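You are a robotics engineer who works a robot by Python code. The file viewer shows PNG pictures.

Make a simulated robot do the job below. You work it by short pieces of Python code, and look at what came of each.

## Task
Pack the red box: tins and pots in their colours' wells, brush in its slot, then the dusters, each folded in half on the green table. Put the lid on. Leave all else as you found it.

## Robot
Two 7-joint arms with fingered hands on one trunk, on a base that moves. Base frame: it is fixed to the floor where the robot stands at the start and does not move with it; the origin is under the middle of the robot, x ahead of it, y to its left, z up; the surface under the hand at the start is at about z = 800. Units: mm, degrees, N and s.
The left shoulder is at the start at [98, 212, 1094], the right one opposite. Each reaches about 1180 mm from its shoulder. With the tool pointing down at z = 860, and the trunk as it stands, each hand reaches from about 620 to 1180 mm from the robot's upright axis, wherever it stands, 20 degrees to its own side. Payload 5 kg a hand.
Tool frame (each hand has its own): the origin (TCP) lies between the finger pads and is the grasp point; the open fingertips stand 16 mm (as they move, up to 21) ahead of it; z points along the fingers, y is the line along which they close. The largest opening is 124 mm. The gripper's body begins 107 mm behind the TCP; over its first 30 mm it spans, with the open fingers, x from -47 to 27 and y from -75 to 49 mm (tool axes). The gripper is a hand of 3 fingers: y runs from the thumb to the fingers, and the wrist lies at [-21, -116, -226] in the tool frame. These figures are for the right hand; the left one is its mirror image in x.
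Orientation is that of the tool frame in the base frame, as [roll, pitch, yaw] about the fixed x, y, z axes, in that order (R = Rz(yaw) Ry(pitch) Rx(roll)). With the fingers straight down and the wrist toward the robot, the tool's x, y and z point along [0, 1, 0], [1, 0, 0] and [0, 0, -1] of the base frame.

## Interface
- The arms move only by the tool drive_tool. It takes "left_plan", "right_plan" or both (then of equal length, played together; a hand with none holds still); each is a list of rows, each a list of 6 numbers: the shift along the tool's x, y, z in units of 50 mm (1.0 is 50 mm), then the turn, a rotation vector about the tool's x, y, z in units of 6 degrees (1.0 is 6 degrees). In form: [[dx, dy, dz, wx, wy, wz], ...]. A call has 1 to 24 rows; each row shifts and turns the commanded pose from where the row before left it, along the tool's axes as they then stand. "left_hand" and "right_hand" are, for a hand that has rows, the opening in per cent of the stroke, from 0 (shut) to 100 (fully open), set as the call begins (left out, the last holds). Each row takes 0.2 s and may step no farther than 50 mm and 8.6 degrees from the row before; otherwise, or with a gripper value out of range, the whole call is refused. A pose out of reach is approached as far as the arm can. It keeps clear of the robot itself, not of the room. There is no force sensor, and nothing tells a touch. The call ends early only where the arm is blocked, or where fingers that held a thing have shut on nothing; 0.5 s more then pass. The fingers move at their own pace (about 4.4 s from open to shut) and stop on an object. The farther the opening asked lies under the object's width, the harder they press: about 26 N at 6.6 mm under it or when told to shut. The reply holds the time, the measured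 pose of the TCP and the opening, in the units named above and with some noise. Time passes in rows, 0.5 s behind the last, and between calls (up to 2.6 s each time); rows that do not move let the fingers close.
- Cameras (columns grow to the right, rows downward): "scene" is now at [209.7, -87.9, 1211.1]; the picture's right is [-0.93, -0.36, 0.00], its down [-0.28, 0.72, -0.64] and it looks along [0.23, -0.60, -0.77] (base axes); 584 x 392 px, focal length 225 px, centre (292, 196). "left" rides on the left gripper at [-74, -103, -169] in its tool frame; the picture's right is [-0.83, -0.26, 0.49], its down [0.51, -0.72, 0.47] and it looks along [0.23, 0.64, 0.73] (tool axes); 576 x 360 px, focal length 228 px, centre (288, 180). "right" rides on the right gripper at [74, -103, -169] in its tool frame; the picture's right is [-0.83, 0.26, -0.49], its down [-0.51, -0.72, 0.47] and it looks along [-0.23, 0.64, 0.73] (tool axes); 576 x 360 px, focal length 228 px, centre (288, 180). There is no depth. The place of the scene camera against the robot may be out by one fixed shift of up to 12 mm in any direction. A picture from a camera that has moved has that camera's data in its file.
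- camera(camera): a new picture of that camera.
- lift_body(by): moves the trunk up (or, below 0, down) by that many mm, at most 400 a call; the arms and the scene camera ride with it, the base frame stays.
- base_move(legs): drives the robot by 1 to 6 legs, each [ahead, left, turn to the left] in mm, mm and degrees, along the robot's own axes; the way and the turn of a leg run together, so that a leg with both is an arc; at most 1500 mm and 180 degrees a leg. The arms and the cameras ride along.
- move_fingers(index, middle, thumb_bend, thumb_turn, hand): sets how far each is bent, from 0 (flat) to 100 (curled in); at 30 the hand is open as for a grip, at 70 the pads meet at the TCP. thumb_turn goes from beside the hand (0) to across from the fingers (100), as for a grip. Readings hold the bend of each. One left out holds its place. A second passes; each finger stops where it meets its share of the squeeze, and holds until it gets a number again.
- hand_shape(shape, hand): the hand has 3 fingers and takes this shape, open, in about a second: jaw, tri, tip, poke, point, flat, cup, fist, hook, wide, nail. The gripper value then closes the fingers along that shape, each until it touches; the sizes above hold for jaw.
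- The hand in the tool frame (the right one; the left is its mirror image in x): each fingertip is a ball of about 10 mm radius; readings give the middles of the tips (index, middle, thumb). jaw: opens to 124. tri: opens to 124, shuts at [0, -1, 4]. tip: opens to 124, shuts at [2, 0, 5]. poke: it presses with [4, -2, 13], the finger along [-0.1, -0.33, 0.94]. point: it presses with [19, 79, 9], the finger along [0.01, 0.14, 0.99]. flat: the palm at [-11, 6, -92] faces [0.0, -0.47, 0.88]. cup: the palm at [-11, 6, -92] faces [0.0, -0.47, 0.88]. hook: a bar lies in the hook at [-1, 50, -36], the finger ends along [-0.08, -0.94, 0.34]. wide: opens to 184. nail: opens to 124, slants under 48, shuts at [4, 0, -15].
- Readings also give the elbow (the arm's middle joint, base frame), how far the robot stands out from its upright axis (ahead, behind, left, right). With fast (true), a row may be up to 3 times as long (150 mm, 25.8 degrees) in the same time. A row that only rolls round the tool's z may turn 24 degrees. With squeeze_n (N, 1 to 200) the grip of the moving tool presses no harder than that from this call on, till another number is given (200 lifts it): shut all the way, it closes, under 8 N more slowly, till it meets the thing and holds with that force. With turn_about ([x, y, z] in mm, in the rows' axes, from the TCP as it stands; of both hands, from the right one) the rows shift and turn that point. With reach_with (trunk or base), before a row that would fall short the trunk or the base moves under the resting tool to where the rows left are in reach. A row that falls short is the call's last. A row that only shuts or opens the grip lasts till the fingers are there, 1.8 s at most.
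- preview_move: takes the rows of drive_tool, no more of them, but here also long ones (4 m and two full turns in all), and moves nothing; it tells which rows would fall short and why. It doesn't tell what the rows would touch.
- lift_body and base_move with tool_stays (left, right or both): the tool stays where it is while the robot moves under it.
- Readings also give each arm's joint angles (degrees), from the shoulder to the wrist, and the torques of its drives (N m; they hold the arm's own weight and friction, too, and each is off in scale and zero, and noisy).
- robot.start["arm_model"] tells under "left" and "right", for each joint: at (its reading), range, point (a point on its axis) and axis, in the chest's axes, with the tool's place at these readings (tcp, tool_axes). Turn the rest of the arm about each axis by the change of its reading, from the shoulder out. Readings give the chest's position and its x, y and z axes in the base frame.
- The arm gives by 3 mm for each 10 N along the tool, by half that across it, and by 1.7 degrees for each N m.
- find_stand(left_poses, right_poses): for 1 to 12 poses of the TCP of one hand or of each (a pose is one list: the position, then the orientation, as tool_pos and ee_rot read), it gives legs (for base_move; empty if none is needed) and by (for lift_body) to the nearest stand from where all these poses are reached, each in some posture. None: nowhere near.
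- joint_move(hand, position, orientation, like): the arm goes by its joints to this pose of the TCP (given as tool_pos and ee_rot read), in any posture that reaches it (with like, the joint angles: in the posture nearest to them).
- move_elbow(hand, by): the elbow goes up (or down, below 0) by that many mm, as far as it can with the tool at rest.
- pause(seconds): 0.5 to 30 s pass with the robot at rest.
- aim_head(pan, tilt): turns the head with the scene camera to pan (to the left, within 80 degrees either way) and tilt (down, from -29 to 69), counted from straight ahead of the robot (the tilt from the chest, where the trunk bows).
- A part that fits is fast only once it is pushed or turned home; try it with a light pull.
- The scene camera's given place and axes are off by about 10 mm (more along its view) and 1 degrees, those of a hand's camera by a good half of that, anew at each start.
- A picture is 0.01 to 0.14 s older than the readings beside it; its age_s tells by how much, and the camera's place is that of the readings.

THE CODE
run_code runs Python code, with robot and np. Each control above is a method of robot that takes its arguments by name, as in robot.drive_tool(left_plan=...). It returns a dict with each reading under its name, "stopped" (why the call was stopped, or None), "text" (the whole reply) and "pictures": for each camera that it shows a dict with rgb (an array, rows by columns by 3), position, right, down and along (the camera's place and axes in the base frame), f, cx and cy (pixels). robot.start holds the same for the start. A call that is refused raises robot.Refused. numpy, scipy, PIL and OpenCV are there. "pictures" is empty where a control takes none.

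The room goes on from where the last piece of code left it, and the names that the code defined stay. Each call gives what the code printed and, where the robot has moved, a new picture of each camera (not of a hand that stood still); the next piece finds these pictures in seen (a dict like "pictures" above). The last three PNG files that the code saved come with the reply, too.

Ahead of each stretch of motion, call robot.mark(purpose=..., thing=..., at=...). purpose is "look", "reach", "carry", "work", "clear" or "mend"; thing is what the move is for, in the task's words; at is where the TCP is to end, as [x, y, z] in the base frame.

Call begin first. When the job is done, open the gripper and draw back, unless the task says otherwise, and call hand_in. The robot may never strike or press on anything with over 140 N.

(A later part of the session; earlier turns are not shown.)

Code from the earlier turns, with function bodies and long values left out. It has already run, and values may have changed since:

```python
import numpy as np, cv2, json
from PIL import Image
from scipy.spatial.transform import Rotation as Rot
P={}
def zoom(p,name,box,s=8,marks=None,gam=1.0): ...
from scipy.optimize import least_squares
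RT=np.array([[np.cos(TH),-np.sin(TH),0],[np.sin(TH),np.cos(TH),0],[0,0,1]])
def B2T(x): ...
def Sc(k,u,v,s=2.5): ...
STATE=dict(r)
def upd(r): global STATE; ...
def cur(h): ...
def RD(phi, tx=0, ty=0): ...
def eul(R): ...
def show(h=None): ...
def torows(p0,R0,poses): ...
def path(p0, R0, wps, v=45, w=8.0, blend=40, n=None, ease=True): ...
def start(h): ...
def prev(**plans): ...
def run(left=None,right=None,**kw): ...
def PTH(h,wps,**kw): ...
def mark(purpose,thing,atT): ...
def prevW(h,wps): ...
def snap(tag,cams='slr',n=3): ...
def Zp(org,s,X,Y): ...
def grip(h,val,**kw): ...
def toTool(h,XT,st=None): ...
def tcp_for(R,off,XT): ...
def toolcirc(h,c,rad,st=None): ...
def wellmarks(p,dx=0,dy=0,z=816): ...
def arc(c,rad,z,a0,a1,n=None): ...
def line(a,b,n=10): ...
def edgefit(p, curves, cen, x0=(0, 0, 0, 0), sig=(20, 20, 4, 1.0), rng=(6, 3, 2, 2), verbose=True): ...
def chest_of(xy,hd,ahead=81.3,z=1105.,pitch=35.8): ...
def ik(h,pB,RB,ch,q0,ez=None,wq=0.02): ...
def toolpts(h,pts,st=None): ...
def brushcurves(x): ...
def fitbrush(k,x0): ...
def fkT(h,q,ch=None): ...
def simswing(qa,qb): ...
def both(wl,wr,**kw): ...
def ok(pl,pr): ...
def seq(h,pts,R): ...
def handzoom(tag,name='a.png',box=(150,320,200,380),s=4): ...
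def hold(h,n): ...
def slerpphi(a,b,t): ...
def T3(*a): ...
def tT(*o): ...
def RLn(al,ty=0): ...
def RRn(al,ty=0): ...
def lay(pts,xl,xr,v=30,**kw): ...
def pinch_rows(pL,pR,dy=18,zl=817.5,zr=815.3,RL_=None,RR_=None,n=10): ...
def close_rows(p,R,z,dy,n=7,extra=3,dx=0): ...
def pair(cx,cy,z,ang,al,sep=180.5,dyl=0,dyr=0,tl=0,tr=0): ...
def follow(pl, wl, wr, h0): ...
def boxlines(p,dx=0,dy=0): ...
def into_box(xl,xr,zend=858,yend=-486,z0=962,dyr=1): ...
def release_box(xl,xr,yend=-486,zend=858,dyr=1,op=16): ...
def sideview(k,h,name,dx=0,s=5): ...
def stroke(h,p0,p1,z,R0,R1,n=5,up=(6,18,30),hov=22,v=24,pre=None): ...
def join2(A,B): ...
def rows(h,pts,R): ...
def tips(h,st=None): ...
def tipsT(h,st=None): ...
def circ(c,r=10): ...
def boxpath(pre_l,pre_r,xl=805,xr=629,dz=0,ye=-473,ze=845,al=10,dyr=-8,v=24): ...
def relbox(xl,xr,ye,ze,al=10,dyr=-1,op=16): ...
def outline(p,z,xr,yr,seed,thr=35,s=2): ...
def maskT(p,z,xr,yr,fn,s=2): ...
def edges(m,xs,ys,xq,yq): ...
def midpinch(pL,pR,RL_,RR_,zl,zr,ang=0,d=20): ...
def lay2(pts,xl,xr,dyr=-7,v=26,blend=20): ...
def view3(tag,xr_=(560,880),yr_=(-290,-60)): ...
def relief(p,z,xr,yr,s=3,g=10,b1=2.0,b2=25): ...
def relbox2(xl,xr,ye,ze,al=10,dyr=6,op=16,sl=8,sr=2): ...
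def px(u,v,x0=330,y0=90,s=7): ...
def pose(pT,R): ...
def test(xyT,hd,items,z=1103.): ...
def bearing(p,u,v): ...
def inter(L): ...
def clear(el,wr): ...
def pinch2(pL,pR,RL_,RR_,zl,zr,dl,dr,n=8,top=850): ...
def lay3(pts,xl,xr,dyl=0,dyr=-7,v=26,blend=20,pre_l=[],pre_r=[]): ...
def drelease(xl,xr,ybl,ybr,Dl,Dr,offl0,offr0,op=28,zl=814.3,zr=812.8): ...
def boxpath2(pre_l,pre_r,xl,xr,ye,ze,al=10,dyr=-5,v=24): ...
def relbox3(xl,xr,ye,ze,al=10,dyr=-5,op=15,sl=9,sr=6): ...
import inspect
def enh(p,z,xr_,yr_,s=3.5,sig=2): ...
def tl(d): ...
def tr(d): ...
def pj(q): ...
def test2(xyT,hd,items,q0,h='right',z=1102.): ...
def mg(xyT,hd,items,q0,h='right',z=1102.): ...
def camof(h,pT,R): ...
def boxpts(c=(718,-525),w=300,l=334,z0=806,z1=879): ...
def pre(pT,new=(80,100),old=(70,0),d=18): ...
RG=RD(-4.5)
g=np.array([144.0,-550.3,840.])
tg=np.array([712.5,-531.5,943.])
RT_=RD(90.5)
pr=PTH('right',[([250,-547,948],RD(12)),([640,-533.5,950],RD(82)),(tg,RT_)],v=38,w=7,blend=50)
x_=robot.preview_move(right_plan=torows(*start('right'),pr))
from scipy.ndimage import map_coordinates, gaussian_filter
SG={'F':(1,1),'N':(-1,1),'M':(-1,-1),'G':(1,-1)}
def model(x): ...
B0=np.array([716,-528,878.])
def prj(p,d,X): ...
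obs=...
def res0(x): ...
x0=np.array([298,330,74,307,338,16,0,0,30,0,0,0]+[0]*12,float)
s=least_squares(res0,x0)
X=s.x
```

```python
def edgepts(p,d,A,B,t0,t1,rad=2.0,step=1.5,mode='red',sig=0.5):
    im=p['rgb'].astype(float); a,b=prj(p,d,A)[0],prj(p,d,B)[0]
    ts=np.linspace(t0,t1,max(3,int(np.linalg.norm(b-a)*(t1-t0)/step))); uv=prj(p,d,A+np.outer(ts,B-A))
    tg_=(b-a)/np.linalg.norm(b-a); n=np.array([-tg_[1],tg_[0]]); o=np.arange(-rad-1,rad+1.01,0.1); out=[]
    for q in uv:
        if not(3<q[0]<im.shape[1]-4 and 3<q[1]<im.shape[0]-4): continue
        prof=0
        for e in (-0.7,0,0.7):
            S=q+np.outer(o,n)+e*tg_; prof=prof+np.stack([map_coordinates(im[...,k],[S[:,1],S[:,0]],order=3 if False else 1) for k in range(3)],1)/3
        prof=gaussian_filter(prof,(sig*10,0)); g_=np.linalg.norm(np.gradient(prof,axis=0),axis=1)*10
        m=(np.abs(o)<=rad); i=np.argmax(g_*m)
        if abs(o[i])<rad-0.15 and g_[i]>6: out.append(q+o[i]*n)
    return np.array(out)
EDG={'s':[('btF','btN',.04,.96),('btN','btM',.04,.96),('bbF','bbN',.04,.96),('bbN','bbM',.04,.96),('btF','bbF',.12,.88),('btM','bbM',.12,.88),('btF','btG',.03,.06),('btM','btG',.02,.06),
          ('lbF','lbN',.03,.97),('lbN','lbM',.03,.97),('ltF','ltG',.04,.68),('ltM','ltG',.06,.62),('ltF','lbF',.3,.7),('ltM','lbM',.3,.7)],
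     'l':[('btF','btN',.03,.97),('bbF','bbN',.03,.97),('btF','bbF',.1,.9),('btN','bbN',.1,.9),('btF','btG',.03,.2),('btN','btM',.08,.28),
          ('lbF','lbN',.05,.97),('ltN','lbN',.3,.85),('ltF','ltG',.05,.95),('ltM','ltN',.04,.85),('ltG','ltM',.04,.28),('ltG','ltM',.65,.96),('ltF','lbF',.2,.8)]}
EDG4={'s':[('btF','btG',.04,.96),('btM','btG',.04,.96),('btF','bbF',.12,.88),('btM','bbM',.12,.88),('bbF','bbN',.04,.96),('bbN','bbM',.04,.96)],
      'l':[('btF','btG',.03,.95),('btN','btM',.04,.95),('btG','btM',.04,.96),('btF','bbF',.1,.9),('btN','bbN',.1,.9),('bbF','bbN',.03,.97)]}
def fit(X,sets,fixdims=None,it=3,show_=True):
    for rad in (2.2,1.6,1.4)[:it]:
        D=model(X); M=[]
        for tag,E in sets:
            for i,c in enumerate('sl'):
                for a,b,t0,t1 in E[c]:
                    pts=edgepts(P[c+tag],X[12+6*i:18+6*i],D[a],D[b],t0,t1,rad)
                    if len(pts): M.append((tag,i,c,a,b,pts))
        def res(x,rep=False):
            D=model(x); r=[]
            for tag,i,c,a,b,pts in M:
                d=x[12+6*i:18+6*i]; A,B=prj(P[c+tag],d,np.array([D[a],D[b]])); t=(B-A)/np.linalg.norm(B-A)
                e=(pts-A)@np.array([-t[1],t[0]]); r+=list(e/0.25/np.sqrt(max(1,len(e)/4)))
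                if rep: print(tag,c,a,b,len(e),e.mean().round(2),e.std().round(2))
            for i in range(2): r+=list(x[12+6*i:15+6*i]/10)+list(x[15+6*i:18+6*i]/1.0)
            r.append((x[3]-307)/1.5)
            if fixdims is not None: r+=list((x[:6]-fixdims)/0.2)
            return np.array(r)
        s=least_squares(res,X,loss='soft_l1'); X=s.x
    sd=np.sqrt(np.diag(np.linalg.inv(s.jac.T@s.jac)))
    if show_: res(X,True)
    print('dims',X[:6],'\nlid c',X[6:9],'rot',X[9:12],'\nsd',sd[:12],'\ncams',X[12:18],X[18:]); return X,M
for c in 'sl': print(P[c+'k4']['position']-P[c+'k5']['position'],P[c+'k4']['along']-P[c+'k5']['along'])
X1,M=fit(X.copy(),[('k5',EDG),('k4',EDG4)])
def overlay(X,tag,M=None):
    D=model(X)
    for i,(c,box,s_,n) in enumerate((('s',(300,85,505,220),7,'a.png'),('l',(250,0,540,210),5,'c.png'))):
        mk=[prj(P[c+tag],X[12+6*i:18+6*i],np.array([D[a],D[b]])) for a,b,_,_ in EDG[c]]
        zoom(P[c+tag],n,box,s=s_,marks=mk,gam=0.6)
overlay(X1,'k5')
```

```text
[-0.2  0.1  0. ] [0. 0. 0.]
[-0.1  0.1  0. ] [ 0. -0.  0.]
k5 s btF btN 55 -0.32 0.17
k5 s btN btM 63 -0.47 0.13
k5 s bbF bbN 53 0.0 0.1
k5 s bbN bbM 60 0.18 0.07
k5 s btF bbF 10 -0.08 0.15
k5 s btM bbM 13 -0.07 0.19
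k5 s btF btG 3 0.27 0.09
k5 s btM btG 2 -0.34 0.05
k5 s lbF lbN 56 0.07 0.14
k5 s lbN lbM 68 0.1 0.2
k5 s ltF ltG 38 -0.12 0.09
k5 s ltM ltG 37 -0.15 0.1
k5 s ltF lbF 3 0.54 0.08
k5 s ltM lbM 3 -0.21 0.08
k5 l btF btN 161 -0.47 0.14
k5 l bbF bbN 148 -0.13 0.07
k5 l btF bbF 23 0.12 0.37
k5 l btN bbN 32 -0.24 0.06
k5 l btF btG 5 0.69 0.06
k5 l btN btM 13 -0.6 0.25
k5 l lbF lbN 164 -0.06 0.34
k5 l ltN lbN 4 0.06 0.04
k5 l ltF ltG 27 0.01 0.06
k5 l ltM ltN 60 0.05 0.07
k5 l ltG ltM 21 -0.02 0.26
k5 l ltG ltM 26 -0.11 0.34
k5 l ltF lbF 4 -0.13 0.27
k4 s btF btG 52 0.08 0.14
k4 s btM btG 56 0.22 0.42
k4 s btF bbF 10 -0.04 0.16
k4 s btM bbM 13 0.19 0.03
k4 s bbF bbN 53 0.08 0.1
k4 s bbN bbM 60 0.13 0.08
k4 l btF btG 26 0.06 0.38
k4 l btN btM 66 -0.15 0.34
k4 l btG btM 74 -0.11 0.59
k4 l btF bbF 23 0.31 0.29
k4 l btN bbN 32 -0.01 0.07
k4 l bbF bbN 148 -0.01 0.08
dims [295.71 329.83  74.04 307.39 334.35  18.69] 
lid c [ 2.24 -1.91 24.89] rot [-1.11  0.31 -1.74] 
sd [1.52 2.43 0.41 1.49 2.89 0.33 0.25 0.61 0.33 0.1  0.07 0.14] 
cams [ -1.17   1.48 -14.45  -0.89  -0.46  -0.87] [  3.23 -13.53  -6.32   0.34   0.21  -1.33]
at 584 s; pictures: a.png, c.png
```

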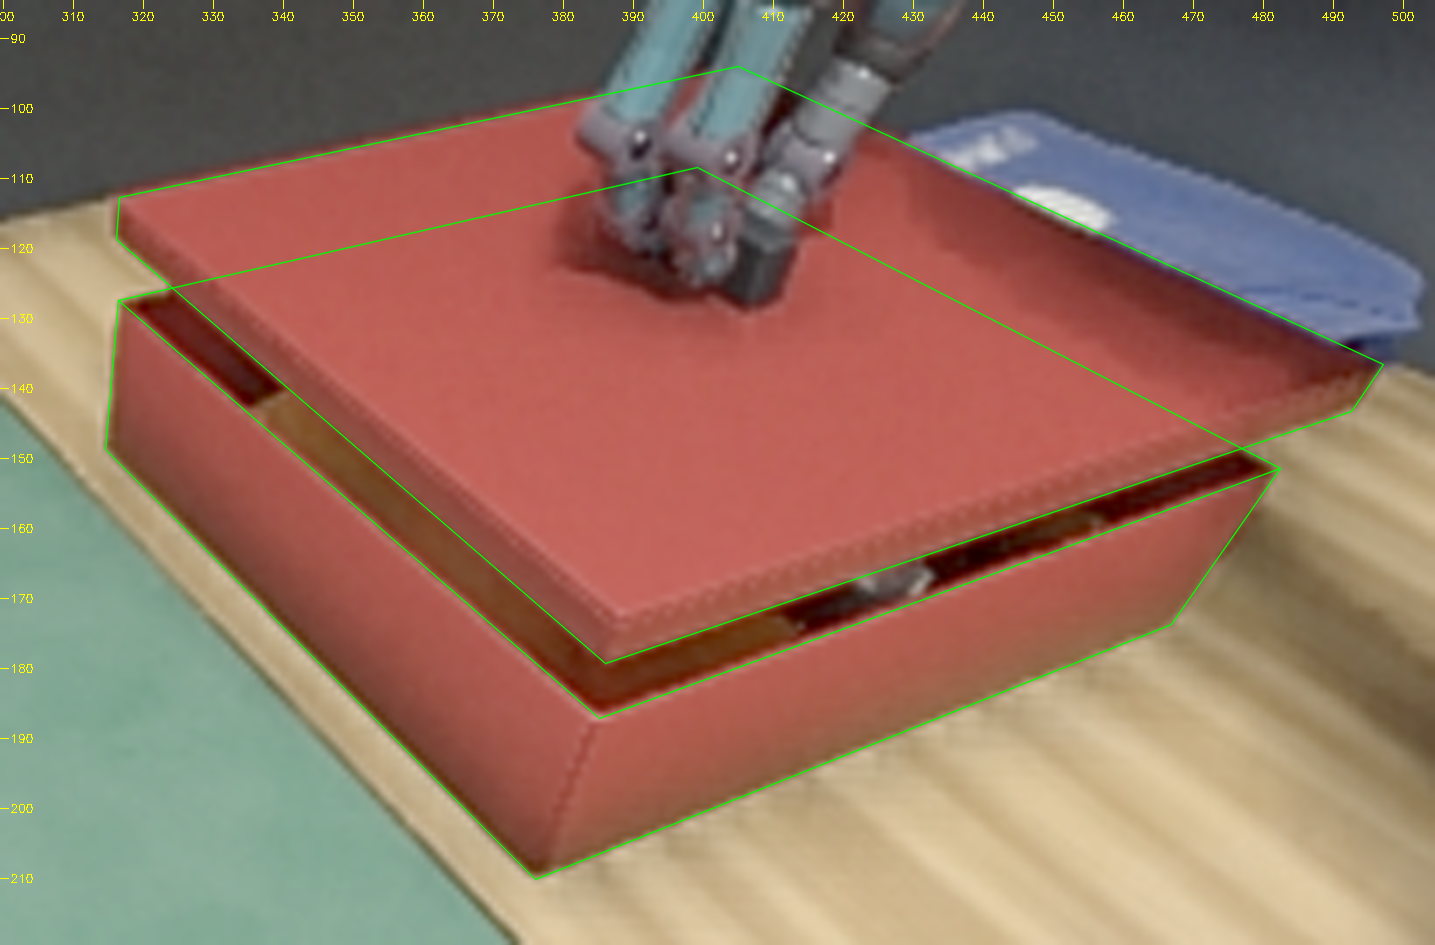

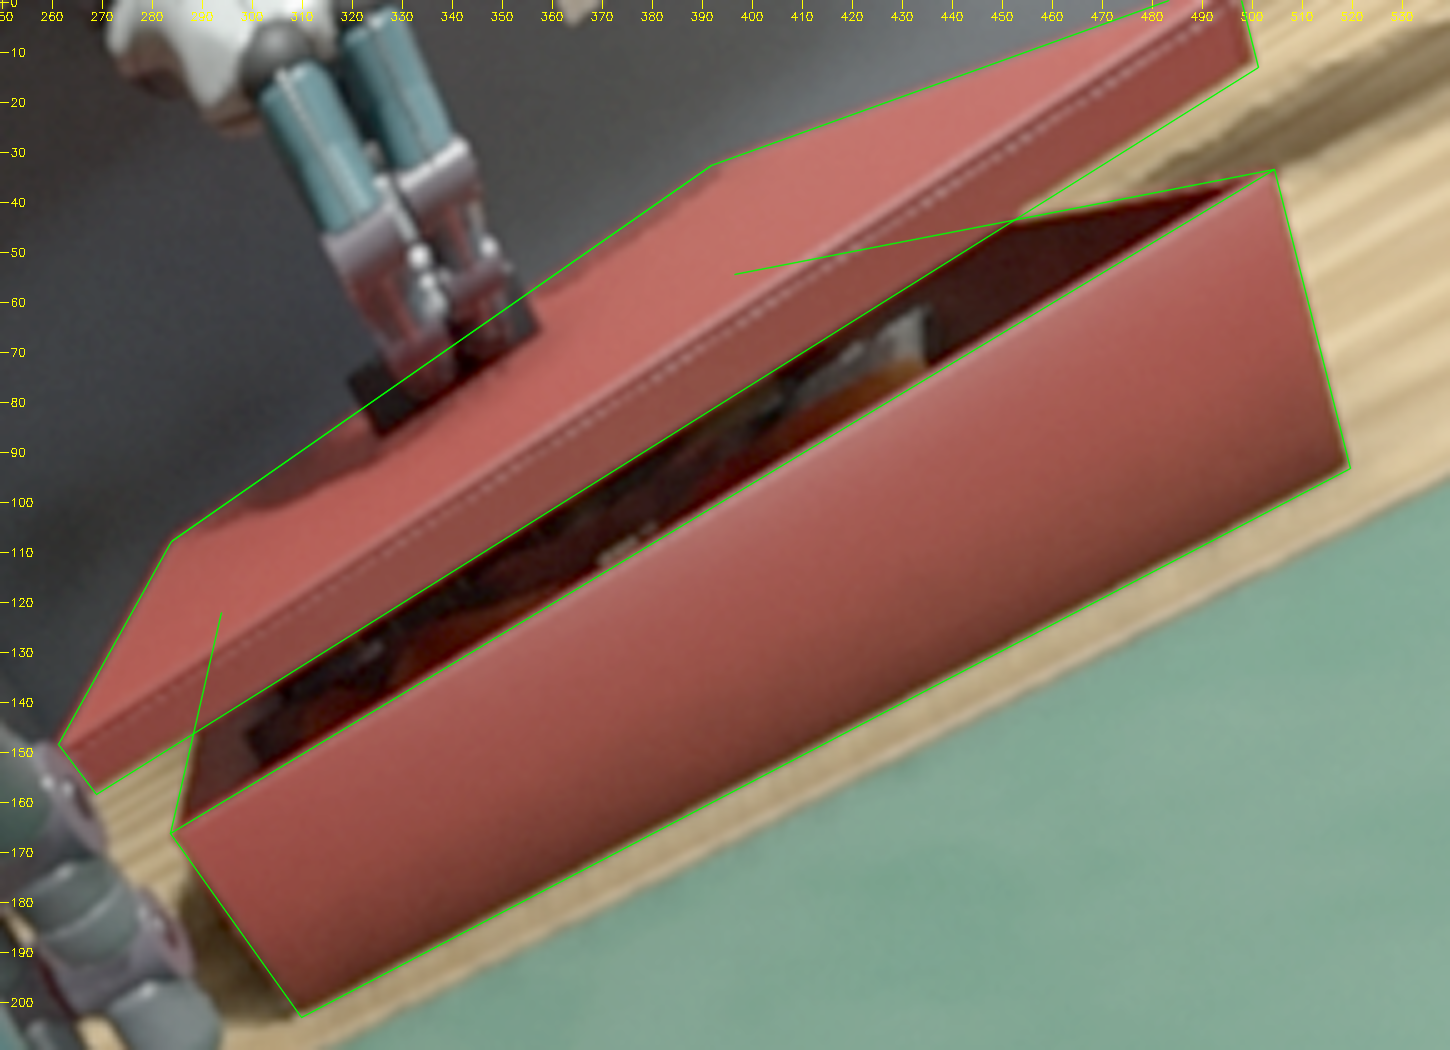

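```python
_model0=model
def model(x):
    D=_model0(x); w,l=x[:2]
    for k,(a,b) in SG.items(): D['bi'+k]=np.array([a*(w/2-WT),b*(l/2-WT),0])
    return D
def sub(E,f): return {c:[f(c,e) for e in E[c] if f(c,e)] for c in E}
def f5(c,e):
    a,b,t0,t1=e
    if (a,b) in (('btF','btN'),('btN','btM')) and c=='s': return ('bi'+a[2],'bi'+b[2],t0,t1)
    if (a,b)==('btF','btN') and c=='l': return ('biF','biN',t0,t1)
    if a[:2]=='bt' and b[:2]=='bt': return None
    return e
E5=sub(EDG,f5)
E4={'s':[('btF','btG',.04,.96),('btM','btG',.04,.3),('btF','bbF',.12,.88),('btM','bbM',.12,.88),('bbF','bbN',.04,.96),('bbN','bbM',.04,.96)],'l':[('btF','bbF',.1,.9),('btN','bbN',.1,.9),('bbF','bbN',.03,.97)]}
src=inspect.getsource(fit).replace("r.append((x[3]-307)/1.5)","r.append((x[3]-307)/1.5); r.append(((x[3]-x[0])-(x[4]-x[1]))/EQ)")
exec(src)
src=inspect.getsource(edgepts).replace("im=p['rgb'].astype(float)","im=255*(p['rgb']/255.)**GAM")
src=src.replace("g_[i]>6","g_[i]>3"); exec(src)
for WT in (3,):
  for GAM in (1,2.2):
    for EQ in (0.3,50):
        print('---',WT,GAM,EQ); Xa,M=fit(X1.copy(),[('k5',E5),('k4',E4)],show_=(EQ==0.3))
```

```text
--- 3 1 0.3
k5 s biF biN 54 0.22 0.16
k5 s biN biM 61 0.25 0.12
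k5 s bbF bbN 53 -0.09 0.06
k5 s bbN bbM 60 0.04 0.09
k5 s btF bbF 10 -0.06 0.16
k5 s btM bbM 13 0.0 0.19
k5 s lbF lbN 57 -0.16 0.15
k5 s lbN lbM 68 -0.13 0.21
k5 s ltF ltG 38 -0.16 0.09
k5 s ltM ltG 37 -0.1 0.11
k5 s ltF lbF 3 0.17 0.09
k5 s ltM lbM 3 -0.15 0.08
k5 l biF biN 156 -0.15 0.09
k5 l bbF bbN 148 -0.05 0.06
k5 l btF bbF 22 -0.07 0.38
k5 l btN bbN 32 -0.11 0.04
k5 l lbF lbN 164 0.12 0.29
k5 l ltN lbN 4 -0.01 0.0
k5 l ltF ltG 28 -0.03 0.06
k5 l ltM ltN 60 0.0 0.11
k5 l ltG ltM 20 0.02 0.28
k5 l ltG ltM 25 0.07 0.35
k5 l ltF lbF 3 -0.22 0.33
k4 s btF btG 52 0.2 0.09
k4 s btM btG 16 0.17 0.34
k4 s btF bbF 10 -0.02 0.17
k4 s btM bbM 13 0.23 0.07
k4 s bbF bbN 53 -0.01 0.06
k4 s bbN bbM 60 -0.01 0.12
k4 l btF bbF 22 0.16 0.31
k4 l btN bbN 32 0.12 0.06
k4 l bbF bbN 148 0.08 0.07
dims [296.85 329.56  74.   307.59 340.29  18.46] 
lid c [ 3.   -4.5  24.16] rot [-0.54  0.18 -1.24] 
sd [1.57 2.65 0.43 1.56 2.58 0.34 0.3  0.64 0.42 0.11 0.1  0.17] 
cams [-1.6  -0.05 -9.6  -0.56 -0.31 -0.8 ] [  0.28 -12.82  -2.59   0.84  -0.06  -0.93]
--- 3 1 50
dims [296.7  329.71  73.94 307.59 339.72  18.44] 
lid c [ 2.94 -4.21 24.27] rot [-0.59  0.21 -1.29] 
sd [1.61 2.65 0.46 1.56 3.45 0.34 0.34 1.13 0.57 0.21 0.12 0.21] 
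cams [-1.31 -0.01 -9.69 -0.57 -0.3  -0.81] [  0.59 -12.92  -2.92   0.79  -0.03  -0.97]
--- 3 2.2 0.3
k5 s biF biN 54 0.22 0.11
k5 s biN biM 62 0.29 0.15
k5 s bbF bbN 53 -0.1 0.05
k5 s bbN bbM 60 0.04 0.13
k5 s btF bbF 10 0.04 0.17
k5 s btM bbM 13 0.04 0.24
k5 s lbF lbN 55 -0.16 0.08
k5 s lbN lbM 68 -0.08 0.11
k5 s ltF ltG 39 0.02 0.09
k5 s ltM ltG 36 -0.01 0.17
k5 s ltF lbF 3 -0.02 0.08
k5 s ltM lbM 3 0.02 0.05
k5 l biF biN 156 -0.11 0.06
k5 l bbF bbN 148 -0.04 0.08
k5 l btF bbF 19 -0.23 0.28
k5 l btN bbN 32 -0.1 0.07
k5 l lbF lbN 164 0.09 0.09
k5 l ltN lbN 4 -0.03 0.08
k5 l ltF ltG 28 0.01 0.07
k5 l ltM ltN 60 -0.01 0.09
k5 l ltG ltM 9 -0.07 0.11
k5 l ltG ltM 19 0.06 0.13
k5 l ltF lbF 4 0.16 0.48
k4 s btF btG 52 0.02 0.1
k4 s btM btG 16 0.14 0.07
k4 s btF bbF 10 0.04 0.17
k4 s btM bbM 13 0.14 0.07
k4 s bbF bbN 53 -0.02 0.07
k4 s bbN bbM 60 0.0 0.16
k4 l btF bbF 20 0.36 0.53
k4 l btN bbN 32 0.14 0.07
k4 l bbF bbN 148 0.08 0.08
dims [295.77 330.24  73.98 307.67 342.12  17.17] 
lid c [ 3.57 -4.68 25.23] rot [-0.61  0.25 -1.35] 
sd [1.6  2.66 0.44 1.6  2.6  0.33 0.29 0.63 0.42 0.1  0.1  0.16] 
cams [ 1.08  0.27 -9.63 -0.6  -0.2  -0.93] [  0.46 -12.8   -2.7    0.75  -0.05  -0.89]
--- 3 2.2 50
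dims [295.49 330.23  73.88 307.69 340.86  17.11] 
lid c [ 3.5  -4.21 25.43] rot [-0.71  0.29 -1.42] 
sd [1.66 2.68 0.47 1.61 3.3  0.35 0.32 1.07 0.55 0.2  0.12 0.2 ] 
cams [ 1.48  0.05 -9.94 -0.61 -0.19 -0.94] [  0.95 -13.13  -3.25   0.68  -0.01  -0.96]
at 584 s; pictures: none, as the robot has not moved
```

```python
GAM=2.2; EQ=0.3
def corr(dxyz,rot):
    p,R=start('right'); A=RT@Rot.from_rotvec(np.radians(rot)).as_matrix()@RT.T
    return B2T(p)+dxyz, A@R
t1,R1=corr([-3.4,4.1,-19.5],[0.6,-0.22,1.3]); print(t1)
pr=PTH('right',[(t1,R1)],v=8)
mark('carry','lid',t1); run(right=pr+[pr[-1]],right_hand=0); show()
snap('k6',n=10)
Xb=Xa.copy(); Xb[6:12]=[0,0,5.5,0,0,0]
E6={'s':[e for e in E5['s'] if e[0][:2] not in('bi','lb')],'l':[e for e in E5['l'] if e[0][:2] not in('bi',)]}
overlay(Xb,'k6')
```

```text
[ 709.1 -527.4  923.5]
left T [ 853.92 -204.31  878.6 ] phi -85.0 z [0.045, -0.495, -0.868] w 20.3 q [105.4, 53.0, -71.4, 101.7, 99.3, -29.5, -22.9] elbowT [699.68 423.02 991.1 ]
right T [ 708.87 -527.68  923.5 ] phi 92.0 z [0.003, 0.007, -1.0] w 14.8 q [120.5, 36.7, -69.9, 58.5, 115.6, -105.3, -90.6] elbowT [ 308.78 -550.02 1065.  ]
t 585.2 stopped None chest [163.6, 32.3, 1102.2]
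at 585 s; pictures: scene, right, a.png, c.png
```

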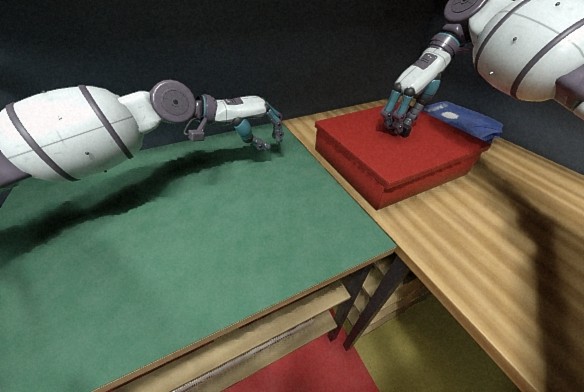

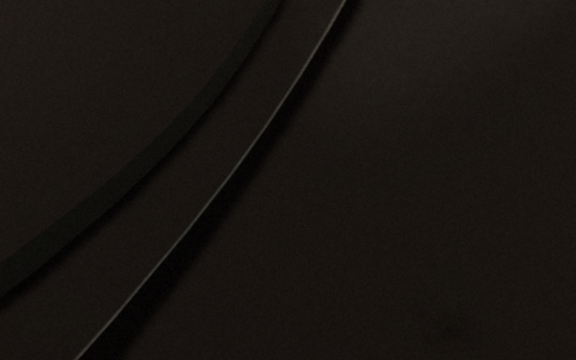

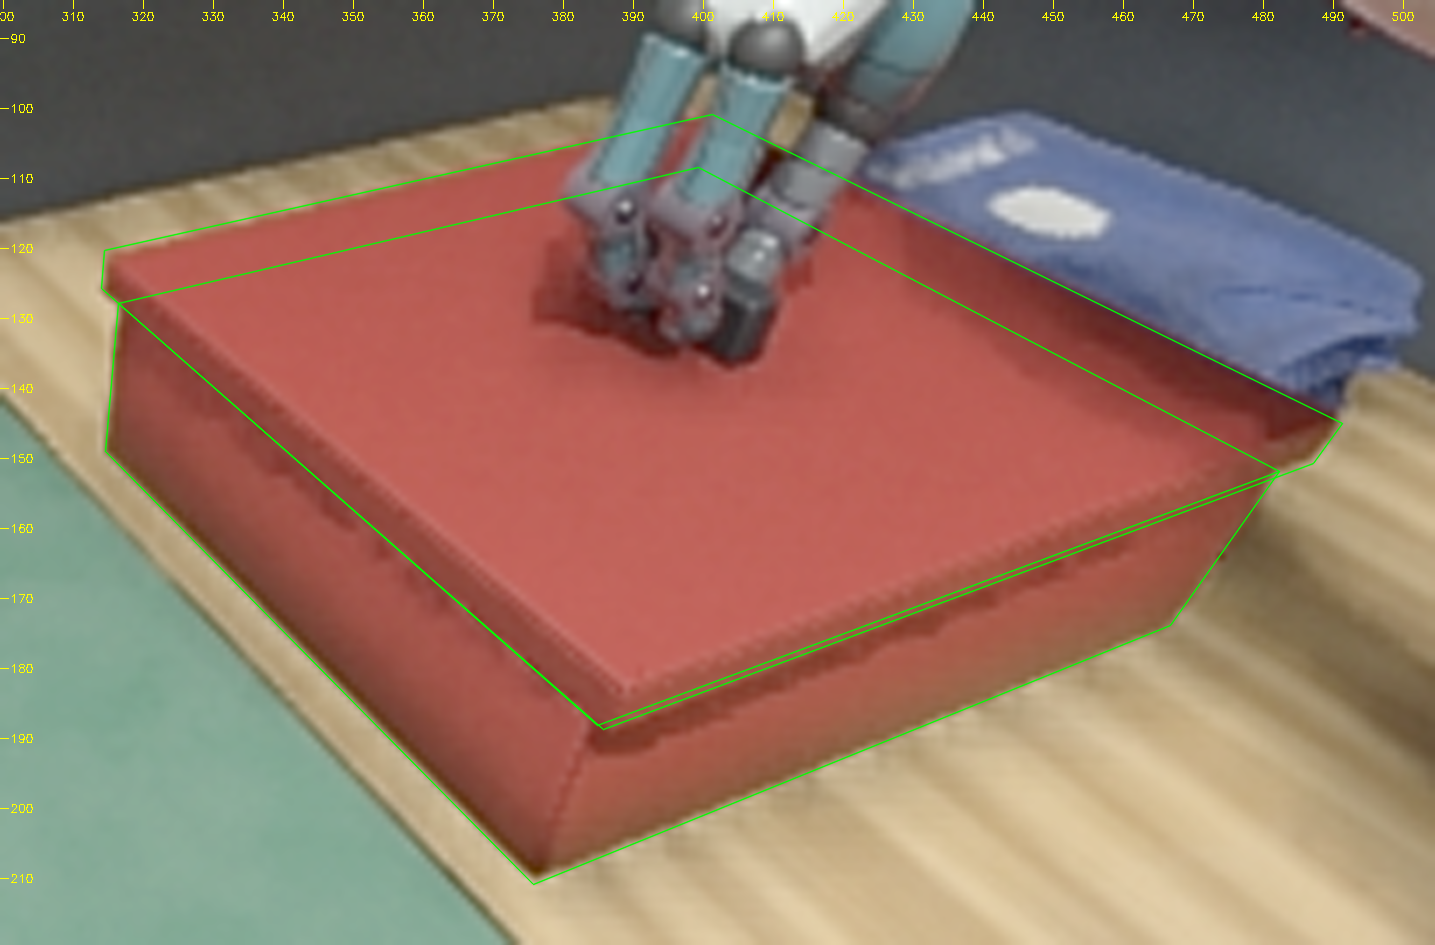

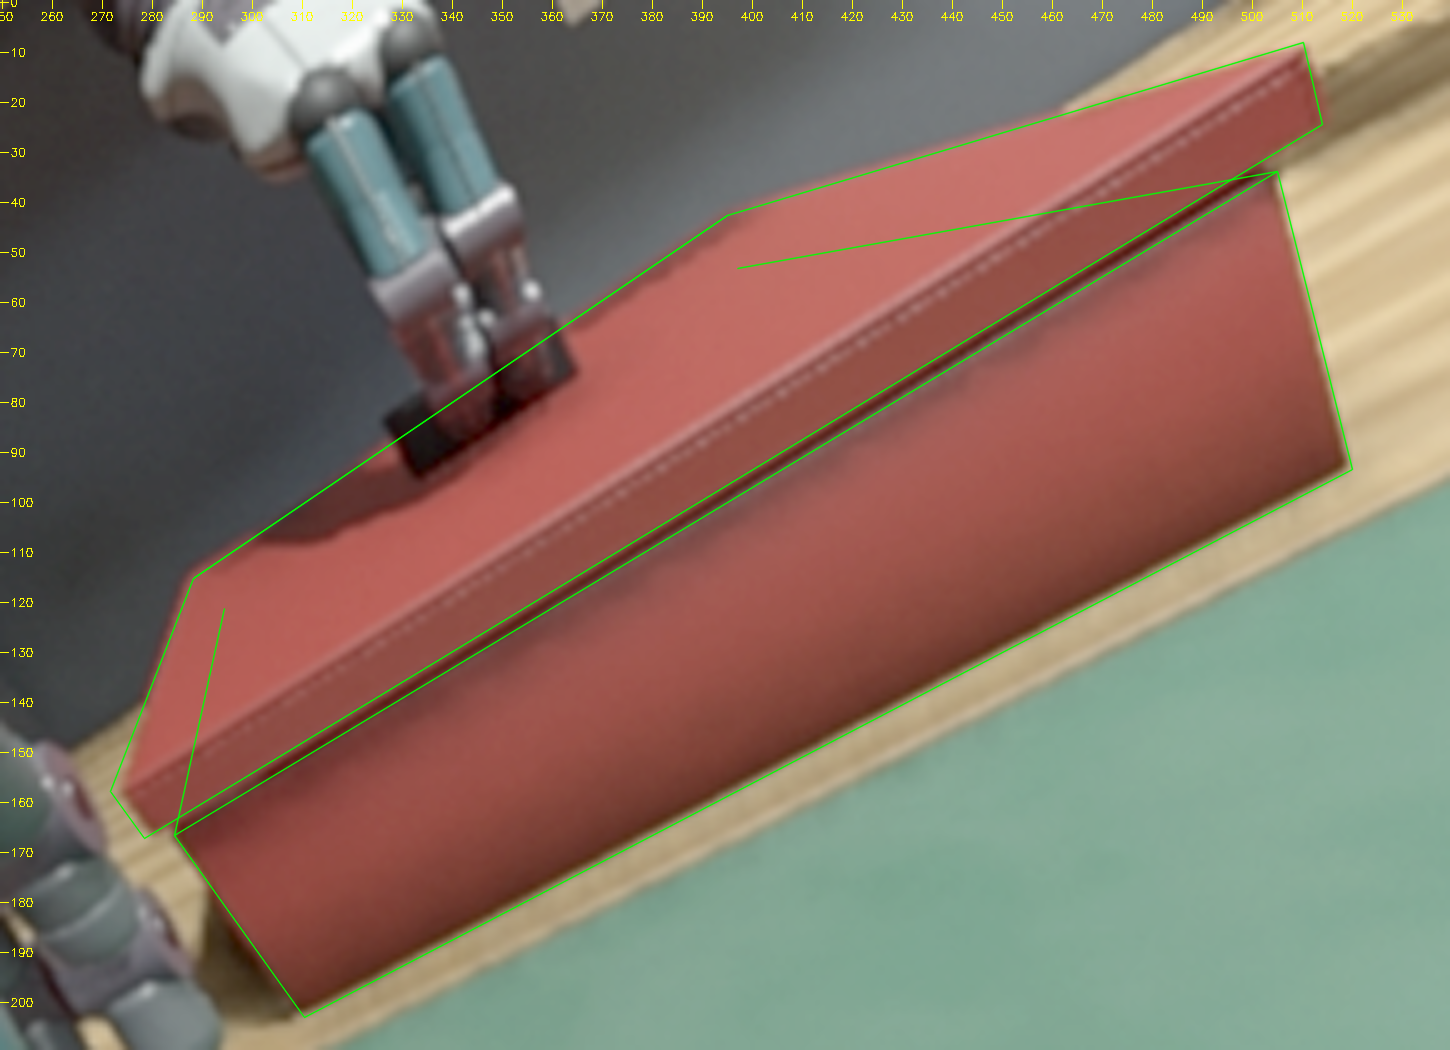

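```python
E6={'s':[('bbF','bbN',.04,.96),('bbN','bbM',.04,.96),('btF','bbF',.2,.88),('btM','bbM',.2,.88),('ltF','ltG',.04,.68),('ltM','ltG',.06,.62),('ltF','lbF',.3,.7),('ltM','lbM',.3,.7)],
    'l':[('bbF','bbN',.03,.97),('btF','bbF',.1,.4),('btN','bbN',.1,.9),('lbF','lbN',.05,.97),('ltN','lbN',.15,.85),('ltF','ltG',.05,.95),('ltM','ltN',.04,.95),('ltG','ltM',.04,.28),('ltG','ltM',.72,.96),('ltF','lbF',.2,.8)]}
for GAM in (1,2.2):
    Xc,M=fit(Xb.copy(),[('k6',E6),('k4',E4)],fixdims=(np.array([296.85,329.56,74,307.59,340.29,18.46]) if GAM==1 else np.array([295.77,330.24,73.98,307.67,342.12,17.17])),show_=GAM>1)
tq=[]
for i in range(1): print(STATE['right_joint torques'])
```

```text
dims [296.85 329.55  74.04 307.62 340.28  18.34] 
lid c [-1.3  -0.12  4.57] rot [-0.21  0.    0.47] 
sd [0.18 0.18 0.2  0.18 0.18 0.21 0.19 0.36 0.33 0.11 0.12 0.14] 
cams [-3.02  0.14 -9.84 -0.52 -0.49 -0.79] [  0.88 -12.87  -3.38   0.72   0.01  -1.02]
k6 s bbF bbN 53 -0.04 0.05
k6 s bbN bbM 60 0.07 0.14
k6 s btF bbF 9 0.11 0.17
k6 s btM bbM 12 -0.11 0.31
k6 s ltF ltG 36 0.02 0.27
k6 s ltM ltG 37 0.04 0.28
k6 s ltF lbF 3 -0.15 0.05
k6 s ltM lbM 3 0.05 0.05
k6 l bbF bbN 148 0.01 0.07
k6 l btF bbF 7 0.02 0.59
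k6 l btN bbN 32 -0.03 0.08
k6 l lbF lbN 168 -0.0 0.05
k6 l ltN lbN 7 -0.22 0.6
k6 l ltF ltG 26 -0.03 0.26
k6 l ltM ltN 72 -0.02 0.19
k6 l ltG ltM 8 -0.04 0.1
k6 l ltG ltM 19 0.06 0.14
k6 l ltF lbF 4 0.05 0.04
k4 s btF btG 52 -0.01 0.1
k4 s btM btG 16 0.04 0.08
k4 s btF bbF 10 0.06 0.17
k4 s btM bbM 13 0.13 0.07
k4 s bbF bbN 53 -0.01 0.07
k4 s bbN bbM 60 0.07 0.13
k4 l btF bbF 20 -0.2 0.48
k4 l btN bbN 32 0.05 0.08
k4 l bbF bbN 148 -0.0 0.08
dims [295.76 330.23  74.02 307.68 342.12  17.17] 
lid c [-0.85 -1.32  5.43] rot [-0.31 -0.22  0.82] 
sd [0.18 0.18 0.2  0.18 0.18 0.17 0.2  0.39 0.33 0.11 0.12 0.14] 
cams [ -0.33   0.04 -10.22  -0.6   -0.31  -0.87] [ -3.08 -12.34  -2.85   0.68  -0.28  -0.52]
[62.69, 0.29, 13.65, 1.2, 1.21, 0.06, 0.05]
at 585 s; pictures: none, as the robot has not moved
```

```python
t2,R2=corr([0.9,0.4,0],[0.2,0.05,-0.45]); print(t2)
pr=rows('right',[[t2[0],t2[1],z] for z in (922,919,915,911,907.5,905,903.5)],R2)
mark('carry','lid',[t2[0],t2[1],903.5]); run(right=pr,right_hand=0); show(); print(STATE['right_joint torques'],STATE['right_fingertips'])
snap('k7',n=10)
DIM=np.array([296.85,329.56,74,307.59,340.29,18.46]); GAM=1
Xb=Xc.copy(); Xb[:6]=DIM; Xb[6:12]=[0,0,-14.5,0,0,0]
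E7={'s':[('bbF','bbN',.04,.96),('bbN','bbM',.04,.96),('btF','bbF',.45,.88),('btM','bbM',.45,.88),('ltF','ltG',.04,.68),('ltM','ltG',.06,.62),('ltF','lbF',.3,.7),('ltM','lbM',.3,.7)],
    'l':[('bbF','bbN',.03,.97),('btN','bbN',.35,.9),('ltN','lbN',.15,.85),('ltF','ltG',.05,.95),('ltM','ltN',.04,.95),('ltG','ltM',.04,.28),('ltG','ltM',.72,.96),('ltF','lbF',.2,.8)]}
Xd,M=fit(Xb.copy(),[('k7',E7)],fixdims=DIM,show_=False); overlay(Xd,'k7')
```

```text
[ 710.  -527.   923.5]
left T [ 853.82 -204.33  878.8 ] phi -85.0 z [0.045, -0.495, -0.868] w 20.3 q [105.4, 53.0, -71.4, 101.7, 99.3, -29.5, -22.9] elbowT [699.68 423.02 991.1 ]
right T [ 710.2  -527.74  904.2 ] phi 91.5 z [0.003, 0.007, -1.0] w 14.8 q [119.0, 36.7, -69.6, 58.6, 114.8, -104.1, -90.9] elbowT [ 307.87 -549.47 1054.1 ]
t 586.8 stopped None chest [163.4, 32.3, 1102.2]
[61.76, 0.54, 13.16, 1.77, 1.17, 0.09, -0.08] [[8.6, 17.2, 3.4], [-16.7, 17.5, 4.3], [0.1, -16.6, 2.9]]
dims [296.86 329.54  74.   307.62 340.27  18.46] 
lid c [ -0.39   0.68 -14.4 ] rot [-0.29  0.28 -0.21] 
sd [0.18 0.18 0.2  0.18 0.18 0.2  0.29 0.8  0.91 0.27 0.23 0.34] 
cams [-0.74  1.43 -9.54 -0.71 -0.13 -0.81] [  2.18 -12.17  -5.78   0.32   0.14  -1.16]
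at 587 s; pictures: scene, right, a.png, c.png
```

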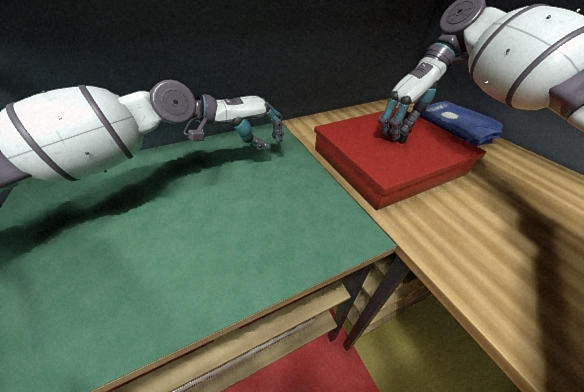

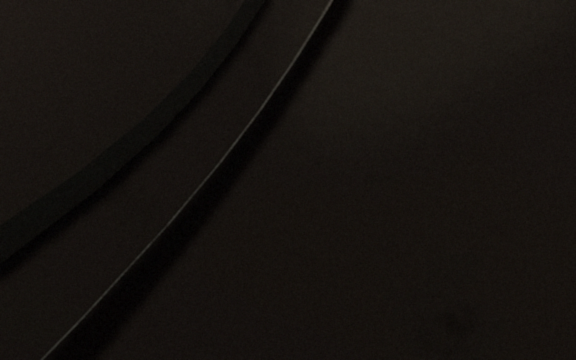

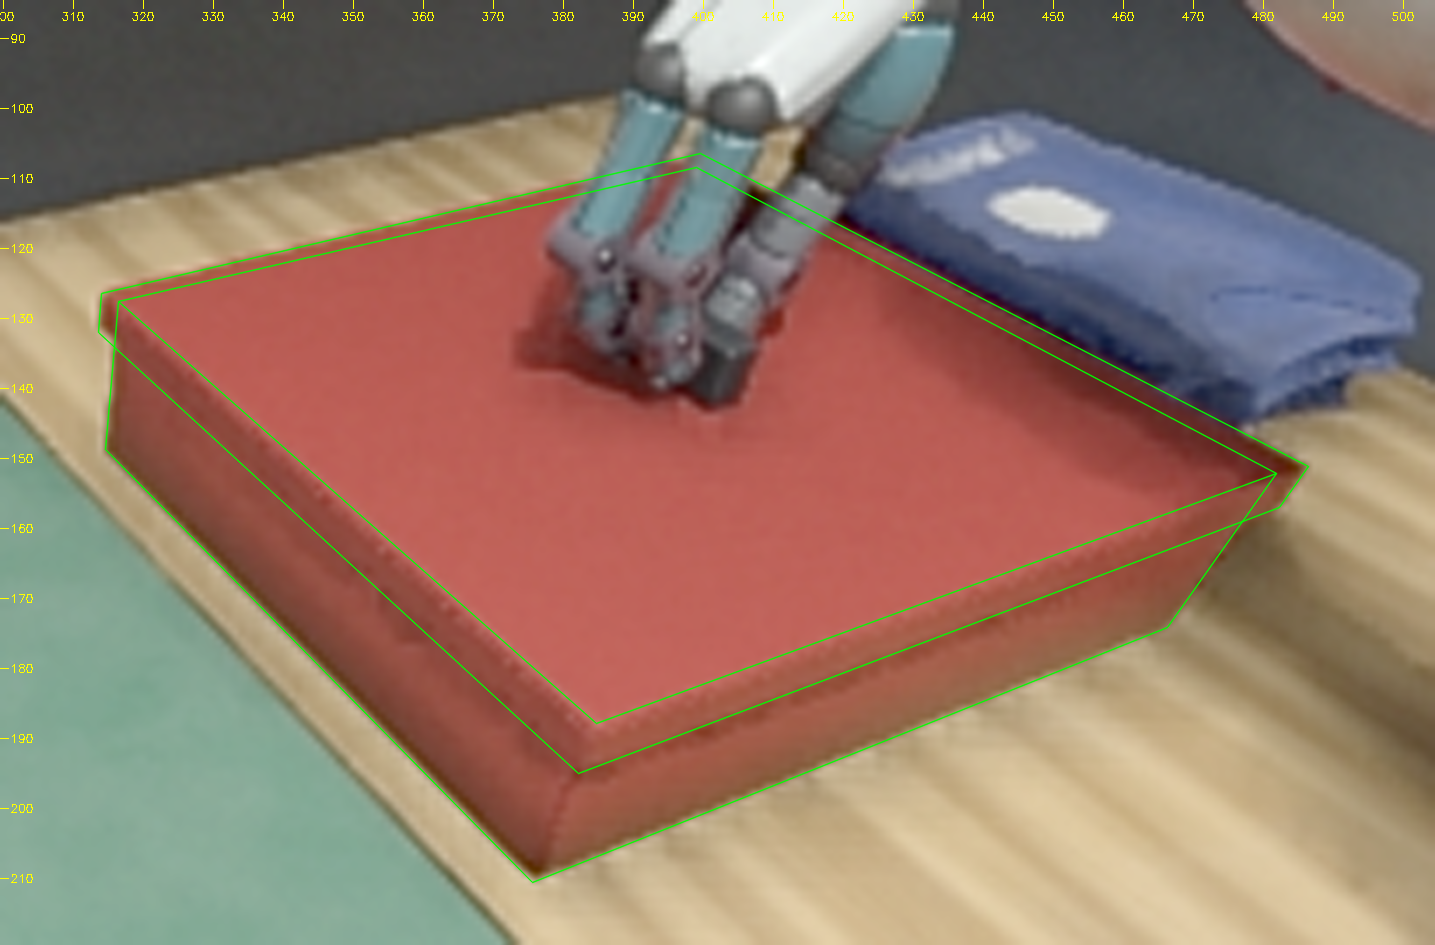

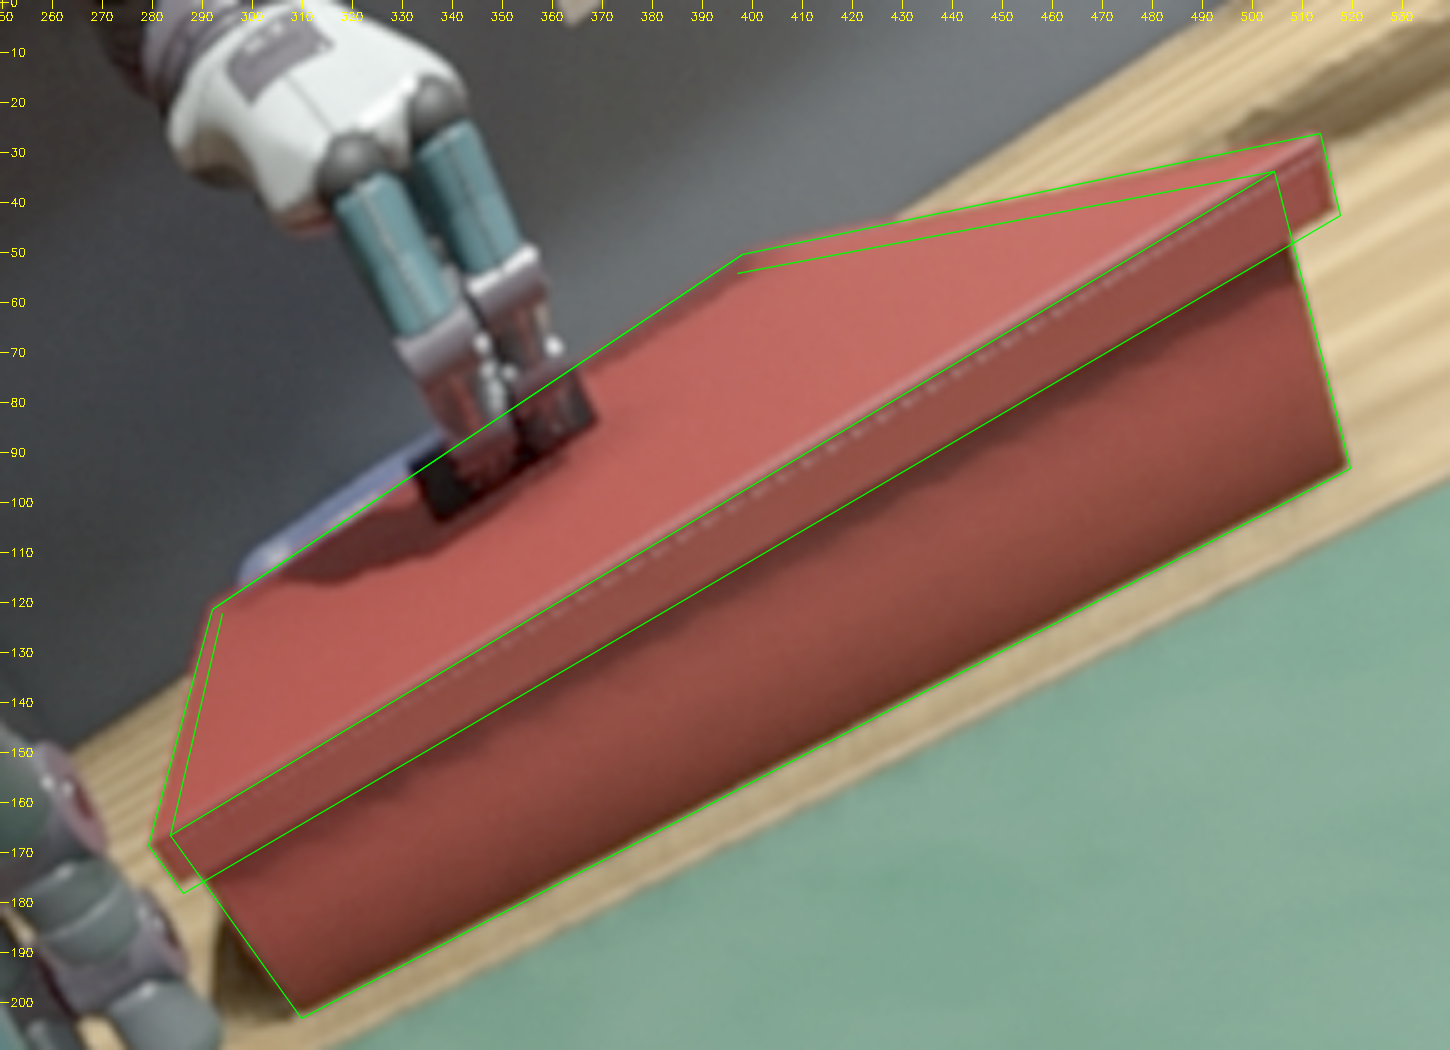

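```python
pr=rows('right',[[t2[0],t2[1],z] for z in (901.5,899,896.5,894,893,893)],R2)
mark('work','lid',[t2[0],t2[1],900]); run(right=pr,right_hand=0); show(); print(STATE['right_joint torques'],STATE['right_fingertips'])
snap('k8',n=8)
Xe,M=fit(Xd.copy(),[('k8',E7)],fixdims=DIM,show_=False); overlay(Xe,'k8')
```

```text
left T [ 852.69 -203.72  879.4 ] phi -85.1 z [0.047, -0.496, -0.867] w 20.3 q [105.4, 53.0, -71.4, 101.7, 99.3, -29.5, -22.9] elbowT [699.68 423.02 991.1 ]
right T [ 710.05 -526.95  903.4 ] phi 91.4 z [0.009, 0.007, -1.0] w 15.1 q [118.7, 36.7, -69.3, 58.6, 114.6, -103.9, -91.1] elbowT [ 307.73 -549.29 1053.  ]
t 588.0 stopped None chest [162.7, 33.5, 1102.3]
[43.81, -0.02, 5.82, 1.34, 0.03, -0.07, -0.06] [[7.6, 16.0, 3.1], [-16.7, 17.5, 4.3], [0.1, -16.6, 2.9]]
dims [296.86 329.54  74.   307.63 340.27  18.46] 
lid c [ -0.01   1.09 -14.48] rot [-0.28  0.27 -0.18] 
sd [0.18 0.18 0.2  0.19 0.18 0.2  0.29 0.8  0.9  0.26 0.23 0.34] 
cams [-0.7   1.38 -9.54 -0.7  -0.14 -0.82] [  2.05 -12.26  -5.98   0.29   0.11  -1.14]
at 588 s; pictures: scene, a.png, c.png
```

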